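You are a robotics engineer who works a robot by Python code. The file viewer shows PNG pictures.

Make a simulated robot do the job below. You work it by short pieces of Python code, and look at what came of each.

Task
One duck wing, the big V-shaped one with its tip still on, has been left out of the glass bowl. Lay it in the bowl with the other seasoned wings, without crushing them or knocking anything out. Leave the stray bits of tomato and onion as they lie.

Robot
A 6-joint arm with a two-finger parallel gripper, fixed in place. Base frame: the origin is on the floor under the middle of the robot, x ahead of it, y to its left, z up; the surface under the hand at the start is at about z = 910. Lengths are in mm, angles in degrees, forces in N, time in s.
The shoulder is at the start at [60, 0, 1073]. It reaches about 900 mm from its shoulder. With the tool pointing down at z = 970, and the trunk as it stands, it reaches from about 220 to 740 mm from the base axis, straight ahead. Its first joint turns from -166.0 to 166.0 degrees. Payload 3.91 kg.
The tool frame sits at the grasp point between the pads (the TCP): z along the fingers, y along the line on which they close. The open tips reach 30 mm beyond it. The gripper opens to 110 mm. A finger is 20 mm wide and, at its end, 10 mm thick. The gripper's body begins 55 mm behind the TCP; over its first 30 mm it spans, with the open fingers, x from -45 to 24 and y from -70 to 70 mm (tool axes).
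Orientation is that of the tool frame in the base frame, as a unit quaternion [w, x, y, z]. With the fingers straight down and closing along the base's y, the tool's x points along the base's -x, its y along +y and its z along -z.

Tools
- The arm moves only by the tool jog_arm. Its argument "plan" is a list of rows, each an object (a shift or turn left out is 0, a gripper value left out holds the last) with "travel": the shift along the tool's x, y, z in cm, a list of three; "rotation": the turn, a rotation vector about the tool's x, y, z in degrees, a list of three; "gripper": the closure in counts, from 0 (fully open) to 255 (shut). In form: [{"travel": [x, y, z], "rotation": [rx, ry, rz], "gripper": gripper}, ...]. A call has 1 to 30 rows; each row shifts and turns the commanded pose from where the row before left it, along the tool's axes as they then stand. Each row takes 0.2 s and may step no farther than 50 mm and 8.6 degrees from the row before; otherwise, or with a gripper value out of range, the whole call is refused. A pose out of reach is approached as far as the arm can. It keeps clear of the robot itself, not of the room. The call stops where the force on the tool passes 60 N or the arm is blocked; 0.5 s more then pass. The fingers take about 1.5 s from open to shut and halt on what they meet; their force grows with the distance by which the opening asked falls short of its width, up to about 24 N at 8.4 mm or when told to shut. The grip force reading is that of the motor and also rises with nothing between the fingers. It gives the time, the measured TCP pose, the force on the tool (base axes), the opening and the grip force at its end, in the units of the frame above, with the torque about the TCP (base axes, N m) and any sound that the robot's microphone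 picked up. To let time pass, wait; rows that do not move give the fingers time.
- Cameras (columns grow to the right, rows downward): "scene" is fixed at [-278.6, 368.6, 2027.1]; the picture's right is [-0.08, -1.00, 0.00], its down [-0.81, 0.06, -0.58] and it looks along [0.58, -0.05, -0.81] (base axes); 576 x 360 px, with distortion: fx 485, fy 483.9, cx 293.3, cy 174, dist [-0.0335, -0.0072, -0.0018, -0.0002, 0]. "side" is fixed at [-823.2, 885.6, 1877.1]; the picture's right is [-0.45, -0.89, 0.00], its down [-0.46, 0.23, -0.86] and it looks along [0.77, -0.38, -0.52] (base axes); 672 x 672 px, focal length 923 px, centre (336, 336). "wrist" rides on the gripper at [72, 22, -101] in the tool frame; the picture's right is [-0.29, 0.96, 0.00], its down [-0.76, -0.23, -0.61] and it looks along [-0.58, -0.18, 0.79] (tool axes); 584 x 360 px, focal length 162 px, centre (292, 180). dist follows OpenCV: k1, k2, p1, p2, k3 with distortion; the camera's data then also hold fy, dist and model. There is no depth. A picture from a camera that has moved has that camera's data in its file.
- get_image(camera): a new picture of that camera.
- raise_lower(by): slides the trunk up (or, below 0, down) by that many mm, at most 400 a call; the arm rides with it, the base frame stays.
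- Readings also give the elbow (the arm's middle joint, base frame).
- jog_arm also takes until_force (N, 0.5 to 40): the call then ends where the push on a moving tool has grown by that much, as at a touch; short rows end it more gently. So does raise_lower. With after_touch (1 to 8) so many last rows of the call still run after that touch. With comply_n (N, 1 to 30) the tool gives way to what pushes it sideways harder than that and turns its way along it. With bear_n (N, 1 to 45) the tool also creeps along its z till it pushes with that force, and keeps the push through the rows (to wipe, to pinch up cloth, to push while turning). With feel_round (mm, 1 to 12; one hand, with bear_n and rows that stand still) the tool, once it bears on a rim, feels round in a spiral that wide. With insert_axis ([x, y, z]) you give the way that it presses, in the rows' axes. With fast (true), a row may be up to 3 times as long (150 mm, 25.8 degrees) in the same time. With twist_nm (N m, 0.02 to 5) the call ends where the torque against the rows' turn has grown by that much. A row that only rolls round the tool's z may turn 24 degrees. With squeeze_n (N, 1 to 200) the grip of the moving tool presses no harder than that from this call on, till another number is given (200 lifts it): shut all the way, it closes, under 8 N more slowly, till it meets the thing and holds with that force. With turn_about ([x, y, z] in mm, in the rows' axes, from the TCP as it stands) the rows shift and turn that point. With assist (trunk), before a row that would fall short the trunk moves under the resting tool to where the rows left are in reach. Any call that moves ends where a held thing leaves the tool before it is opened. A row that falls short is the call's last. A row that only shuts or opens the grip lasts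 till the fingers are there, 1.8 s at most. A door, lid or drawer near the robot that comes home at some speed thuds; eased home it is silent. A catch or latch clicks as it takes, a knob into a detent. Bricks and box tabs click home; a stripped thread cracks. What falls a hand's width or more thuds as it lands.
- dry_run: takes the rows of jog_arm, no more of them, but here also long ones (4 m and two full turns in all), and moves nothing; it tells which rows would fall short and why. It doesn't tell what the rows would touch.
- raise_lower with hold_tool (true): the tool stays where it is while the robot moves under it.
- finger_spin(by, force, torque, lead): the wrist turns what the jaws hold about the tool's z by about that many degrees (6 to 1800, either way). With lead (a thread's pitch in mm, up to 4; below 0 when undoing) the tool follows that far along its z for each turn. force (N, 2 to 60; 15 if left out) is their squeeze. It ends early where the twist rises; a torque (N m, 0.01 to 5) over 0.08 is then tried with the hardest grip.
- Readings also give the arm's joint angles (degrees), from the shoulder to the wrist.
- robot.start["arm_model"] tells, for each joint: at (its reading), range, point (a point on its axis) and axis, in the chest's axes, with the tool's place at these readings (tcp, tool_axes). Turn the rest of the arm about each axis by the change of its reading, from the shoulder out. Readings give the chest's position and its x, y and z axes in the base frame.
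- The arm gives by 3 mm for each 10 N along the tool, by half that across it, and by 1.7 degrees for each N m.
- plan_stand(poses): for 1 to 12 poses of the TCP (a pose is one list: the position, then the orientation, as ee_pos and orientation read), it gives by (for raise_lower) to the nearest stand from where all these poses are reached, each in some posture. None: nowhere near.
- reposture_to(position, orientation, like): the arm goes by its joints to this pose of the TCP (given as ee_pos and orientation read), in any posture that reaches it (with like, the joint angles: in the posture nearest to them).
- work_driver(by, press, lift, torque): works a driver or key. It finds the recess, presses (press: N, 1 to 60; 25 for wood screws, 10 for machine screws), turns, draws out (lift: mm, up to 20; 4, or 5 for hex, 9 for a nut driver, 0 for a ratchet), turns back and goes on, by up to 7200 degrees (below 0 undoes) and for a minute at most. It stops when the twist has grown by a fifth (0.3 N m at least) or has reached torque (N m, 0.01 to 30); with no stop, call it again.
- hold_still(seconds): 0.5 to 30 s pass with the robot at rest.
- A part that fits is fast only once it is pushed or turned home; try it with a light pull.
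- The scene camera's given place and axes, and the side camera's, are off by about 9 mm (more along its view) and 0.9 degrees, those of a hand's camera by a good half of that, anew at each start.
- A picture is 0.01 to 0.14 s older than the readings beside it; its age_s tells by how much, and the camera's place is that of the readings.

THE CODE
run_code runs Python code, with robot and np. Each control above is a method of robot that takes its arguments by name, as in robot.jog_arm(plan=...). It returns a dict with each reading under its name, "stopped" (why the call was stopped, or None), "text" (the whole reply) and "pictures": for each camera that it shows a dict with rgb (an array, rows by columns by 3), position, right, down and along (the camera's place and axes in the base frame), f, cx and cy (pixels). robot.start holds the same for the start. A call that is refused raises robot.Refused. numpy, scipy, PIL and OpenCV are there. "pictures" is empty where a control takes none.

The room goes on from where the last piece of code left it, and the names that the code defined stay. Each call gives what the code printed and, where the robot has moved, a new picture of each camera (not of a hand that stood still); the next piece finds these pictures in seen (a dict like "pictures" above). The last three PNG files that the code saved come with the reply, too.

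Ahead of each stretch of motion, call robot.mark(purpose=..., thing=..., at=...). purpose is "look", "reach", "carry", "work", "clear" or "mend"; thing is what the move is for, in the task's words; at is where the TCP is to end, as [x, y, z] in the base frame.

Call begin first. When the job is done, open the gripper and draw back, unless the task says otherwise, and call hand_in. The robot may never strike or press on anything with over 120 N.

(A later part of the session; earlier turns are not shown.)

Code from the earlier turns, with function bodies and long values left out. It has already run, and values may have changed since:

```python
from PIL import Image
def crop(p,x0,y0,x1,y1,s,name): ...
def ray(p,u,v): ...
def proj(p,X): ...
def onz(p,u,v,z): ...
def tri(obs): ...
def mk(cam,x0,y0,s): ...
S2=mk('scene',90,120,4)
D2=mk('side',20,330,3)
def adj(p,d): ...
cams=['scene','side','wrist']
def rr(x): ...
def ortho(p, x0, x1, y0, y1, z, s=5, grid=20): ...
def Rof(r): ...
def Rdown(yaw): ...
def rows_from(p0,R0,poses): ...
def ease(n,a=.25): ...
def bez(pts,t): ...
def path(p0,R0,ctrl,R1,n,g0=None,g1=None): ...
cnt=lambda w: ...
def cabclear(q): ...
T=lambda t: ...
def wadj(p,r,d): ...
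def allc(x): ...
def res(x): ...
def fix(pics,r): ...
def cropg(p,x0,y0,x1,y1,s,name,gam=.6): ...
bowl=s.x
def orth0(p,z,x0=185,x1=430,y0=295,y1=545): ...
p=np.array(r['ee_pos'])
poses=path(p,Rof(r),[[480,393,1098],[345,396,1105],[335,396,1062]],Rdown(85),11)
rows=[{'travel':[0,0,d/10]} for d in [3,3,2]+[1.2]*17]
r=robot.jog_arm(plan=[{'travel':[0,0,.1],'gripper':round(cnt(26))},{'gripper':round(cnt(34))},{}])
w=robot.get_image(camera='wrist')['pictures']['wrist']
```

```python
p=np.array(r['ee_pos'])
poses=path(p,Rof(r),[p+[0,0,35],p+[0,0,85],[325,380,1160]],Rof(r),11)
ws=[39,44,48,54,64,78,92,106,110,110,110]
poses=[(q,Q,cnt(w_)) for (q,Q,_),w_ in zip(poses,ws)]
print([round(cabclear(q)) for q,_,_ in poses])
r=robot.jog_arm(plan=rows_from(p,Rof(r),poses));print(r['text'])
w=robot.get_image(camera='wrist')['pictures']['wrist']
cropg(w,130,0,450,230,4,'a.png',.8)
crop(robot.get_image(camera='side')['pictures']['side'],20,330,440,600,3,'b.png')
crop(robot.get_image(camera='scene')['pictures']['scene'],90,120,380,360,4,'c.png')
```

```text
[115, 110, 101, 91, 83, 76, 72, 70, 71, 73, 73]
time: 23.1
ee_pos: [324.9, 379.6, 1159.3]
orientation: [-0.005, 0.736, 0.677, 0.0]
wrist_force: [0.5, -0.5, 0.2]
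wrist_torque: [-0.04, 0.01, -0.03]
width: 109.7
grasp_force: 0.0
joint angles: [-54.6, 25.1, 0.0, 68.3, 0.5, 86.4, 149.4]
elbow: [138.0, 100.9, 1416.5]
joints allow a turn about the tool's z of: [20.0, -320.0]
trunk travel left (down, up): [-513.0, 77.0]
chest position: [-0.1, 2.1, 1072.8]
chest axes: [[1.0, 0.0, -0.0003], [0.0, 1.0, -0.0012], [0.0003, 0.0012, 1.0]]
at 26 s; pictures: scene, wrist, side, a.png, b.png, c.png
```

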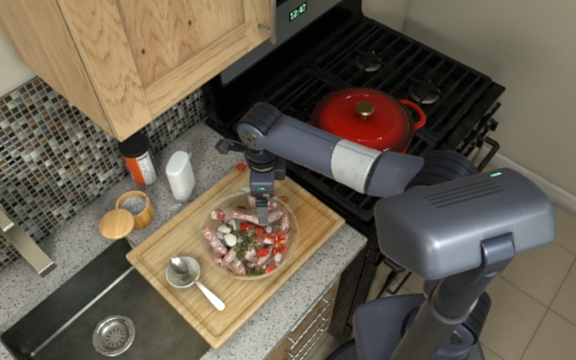

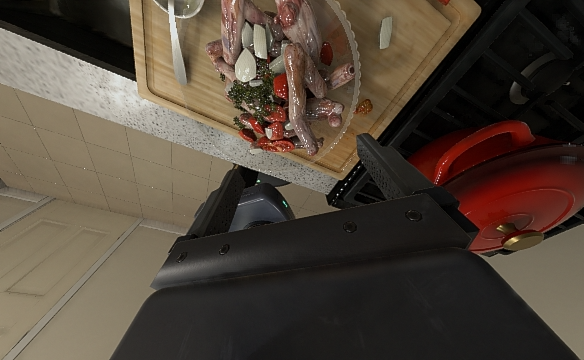

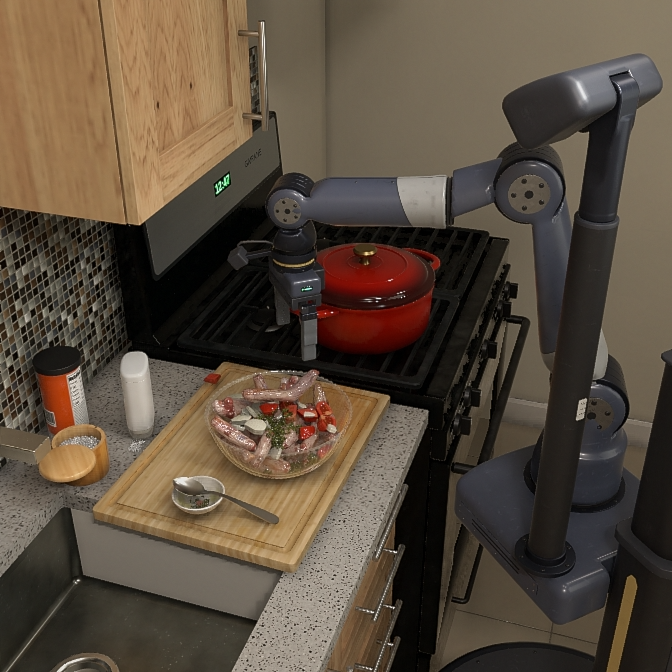

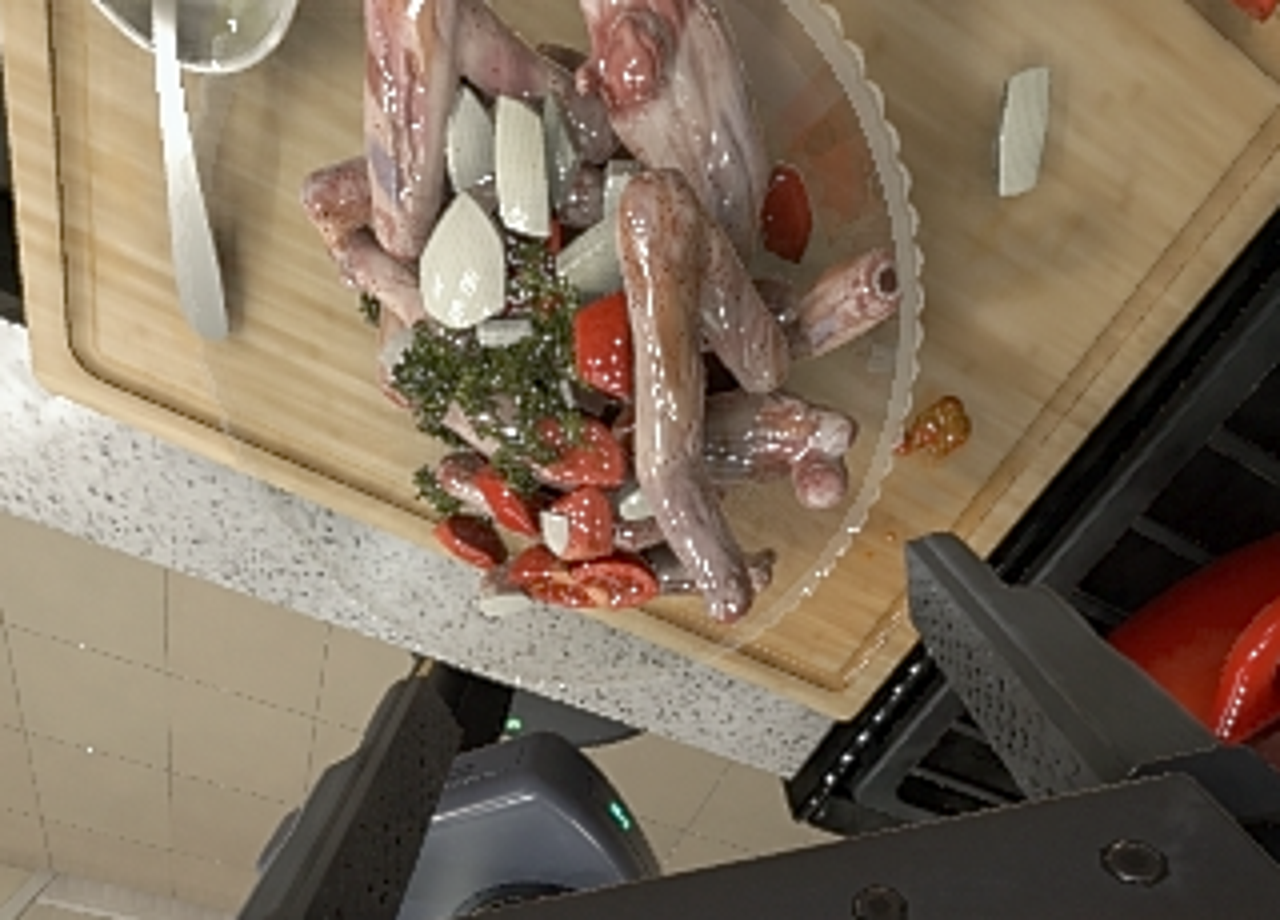

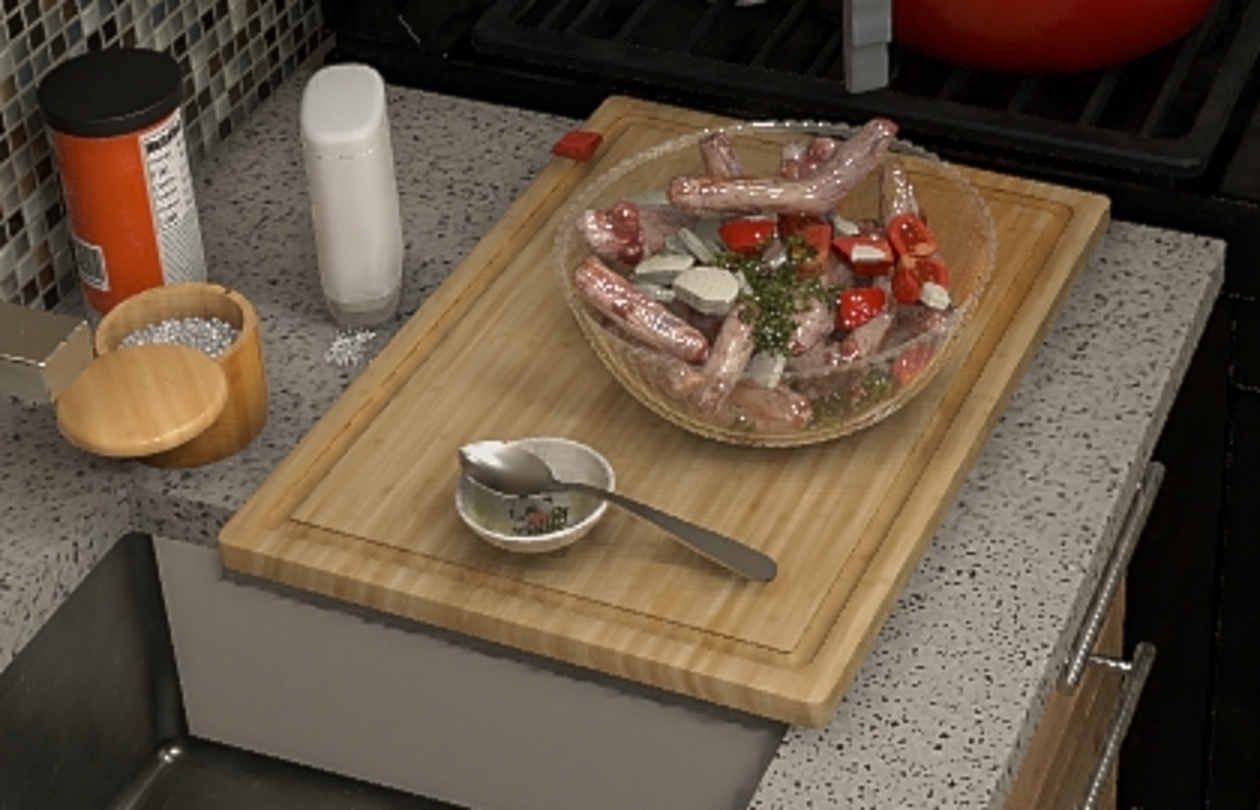

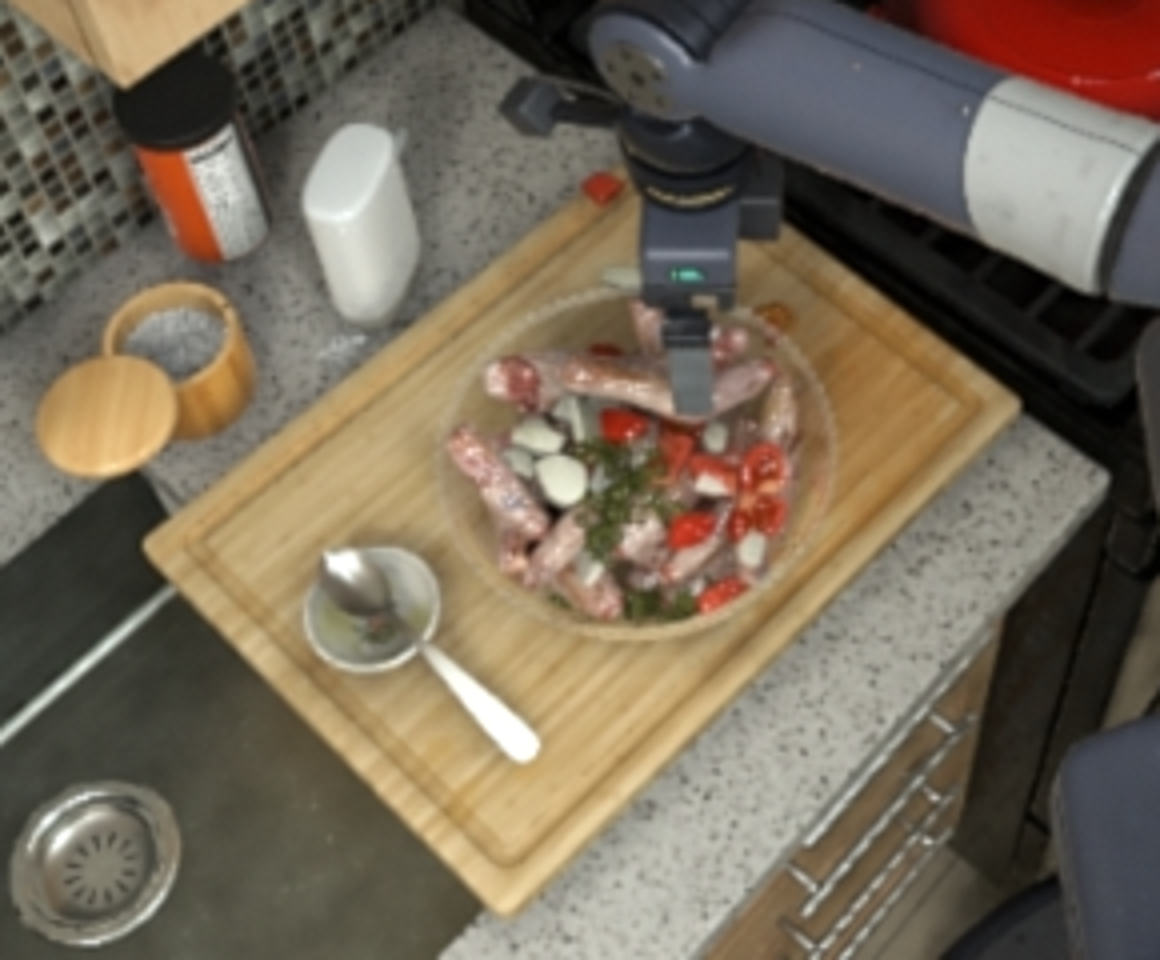

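```python
F=fix({c:robot.get_image(camera=c)['pictures'][c] for c in cams},r)
A=mk('wrist',130,0,4)
for n,o in {'tip':[A(730,603),D2(884,128),S2(768,370)],'elbow':[A(658,190),D2(680,192),S2(572,376)],'joint':[A(675,475),D2(815,195)],
 'herb1':[A(435,485),D2(877,385),S2(683,606)],'herb2':[A(370,307),D2(742,425),S2(560,600)],'herb3':[D2(830,408),S2(643,605)],
 'onion':[A(1024,130),D2(655,197),S2(628,277)],'tomato':[D2(577,143),S2(602,186)]}.items():
    X,e=tri([(F[c],u,v) for c,u,v in o]);print(n,X,'r from bowl centre',round(np.linalg.norm(X[:2]-bowl[:2])),e)
import time;time.sleep(2)
b=robot.get_image(camera='side')['pictures']['side']
Image.fromarray(np.hstack([seen['side']['rgb'][350:490,195:365],b['rgb'][350:490,195:365]])).resize((1360,560),Image.BICUBIC).save('a.png')
```

```text
tip [ 339.4  340.5 1046.7] r from bowl centre 86 [[0.3, 1.1], [-0.2, 0.8], [-0.4, -0.3]]
elbow [ 355.5  457.5 1029.7] r from bowl centre 61 [[-0.8, 3.1], [-0.9, 1.0], [-0.2, -1.0]]
joint [ 334.8  384.5 1020. ] r from bowl centre 45 [[-0.1, -0.3], [0.2, -0.1]]
herb1 [229.1 399.4 965.1] r from bowl centre 80 [[0.8, 2.3], [-0.9, 1.1], [-0.9, -0.4]]
herb2 [240.9 470.5 957.2] r from bowl centre 83 [[-0.2, -0.1], [0.1, 0.2], [0.1, -0.2]]
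herb3 [235.5 421.8 955. ] r from bowl centre 71 [[0.4, 0.2], [-0.2, -0.2]]
onion [488.9 426.9 937.3] r from bowl centre 182 [[-1.2, 2.2], [-1.4, 0.1], [0.2, -0.3]]
tomato [570.4 444.7 933.8] r from bowl centre 265 [[0.0, 0.1], [-0.0, -0.0]]
at 26 s; pictures: a.png
```

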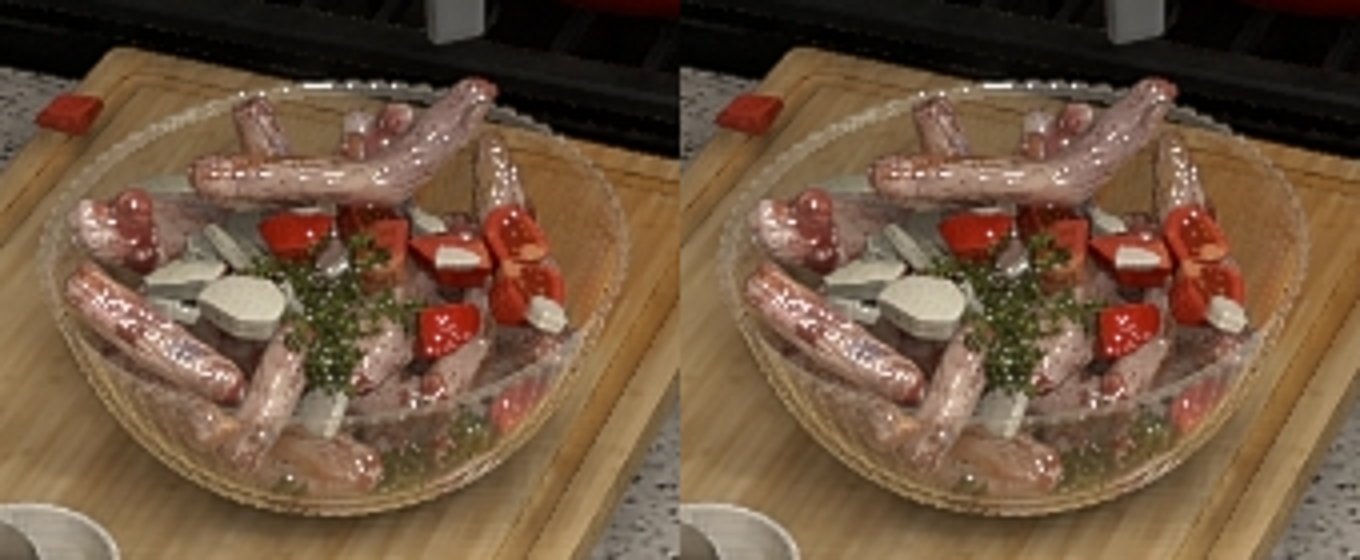

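Request:
hand_in()

```text
Handed in.
```

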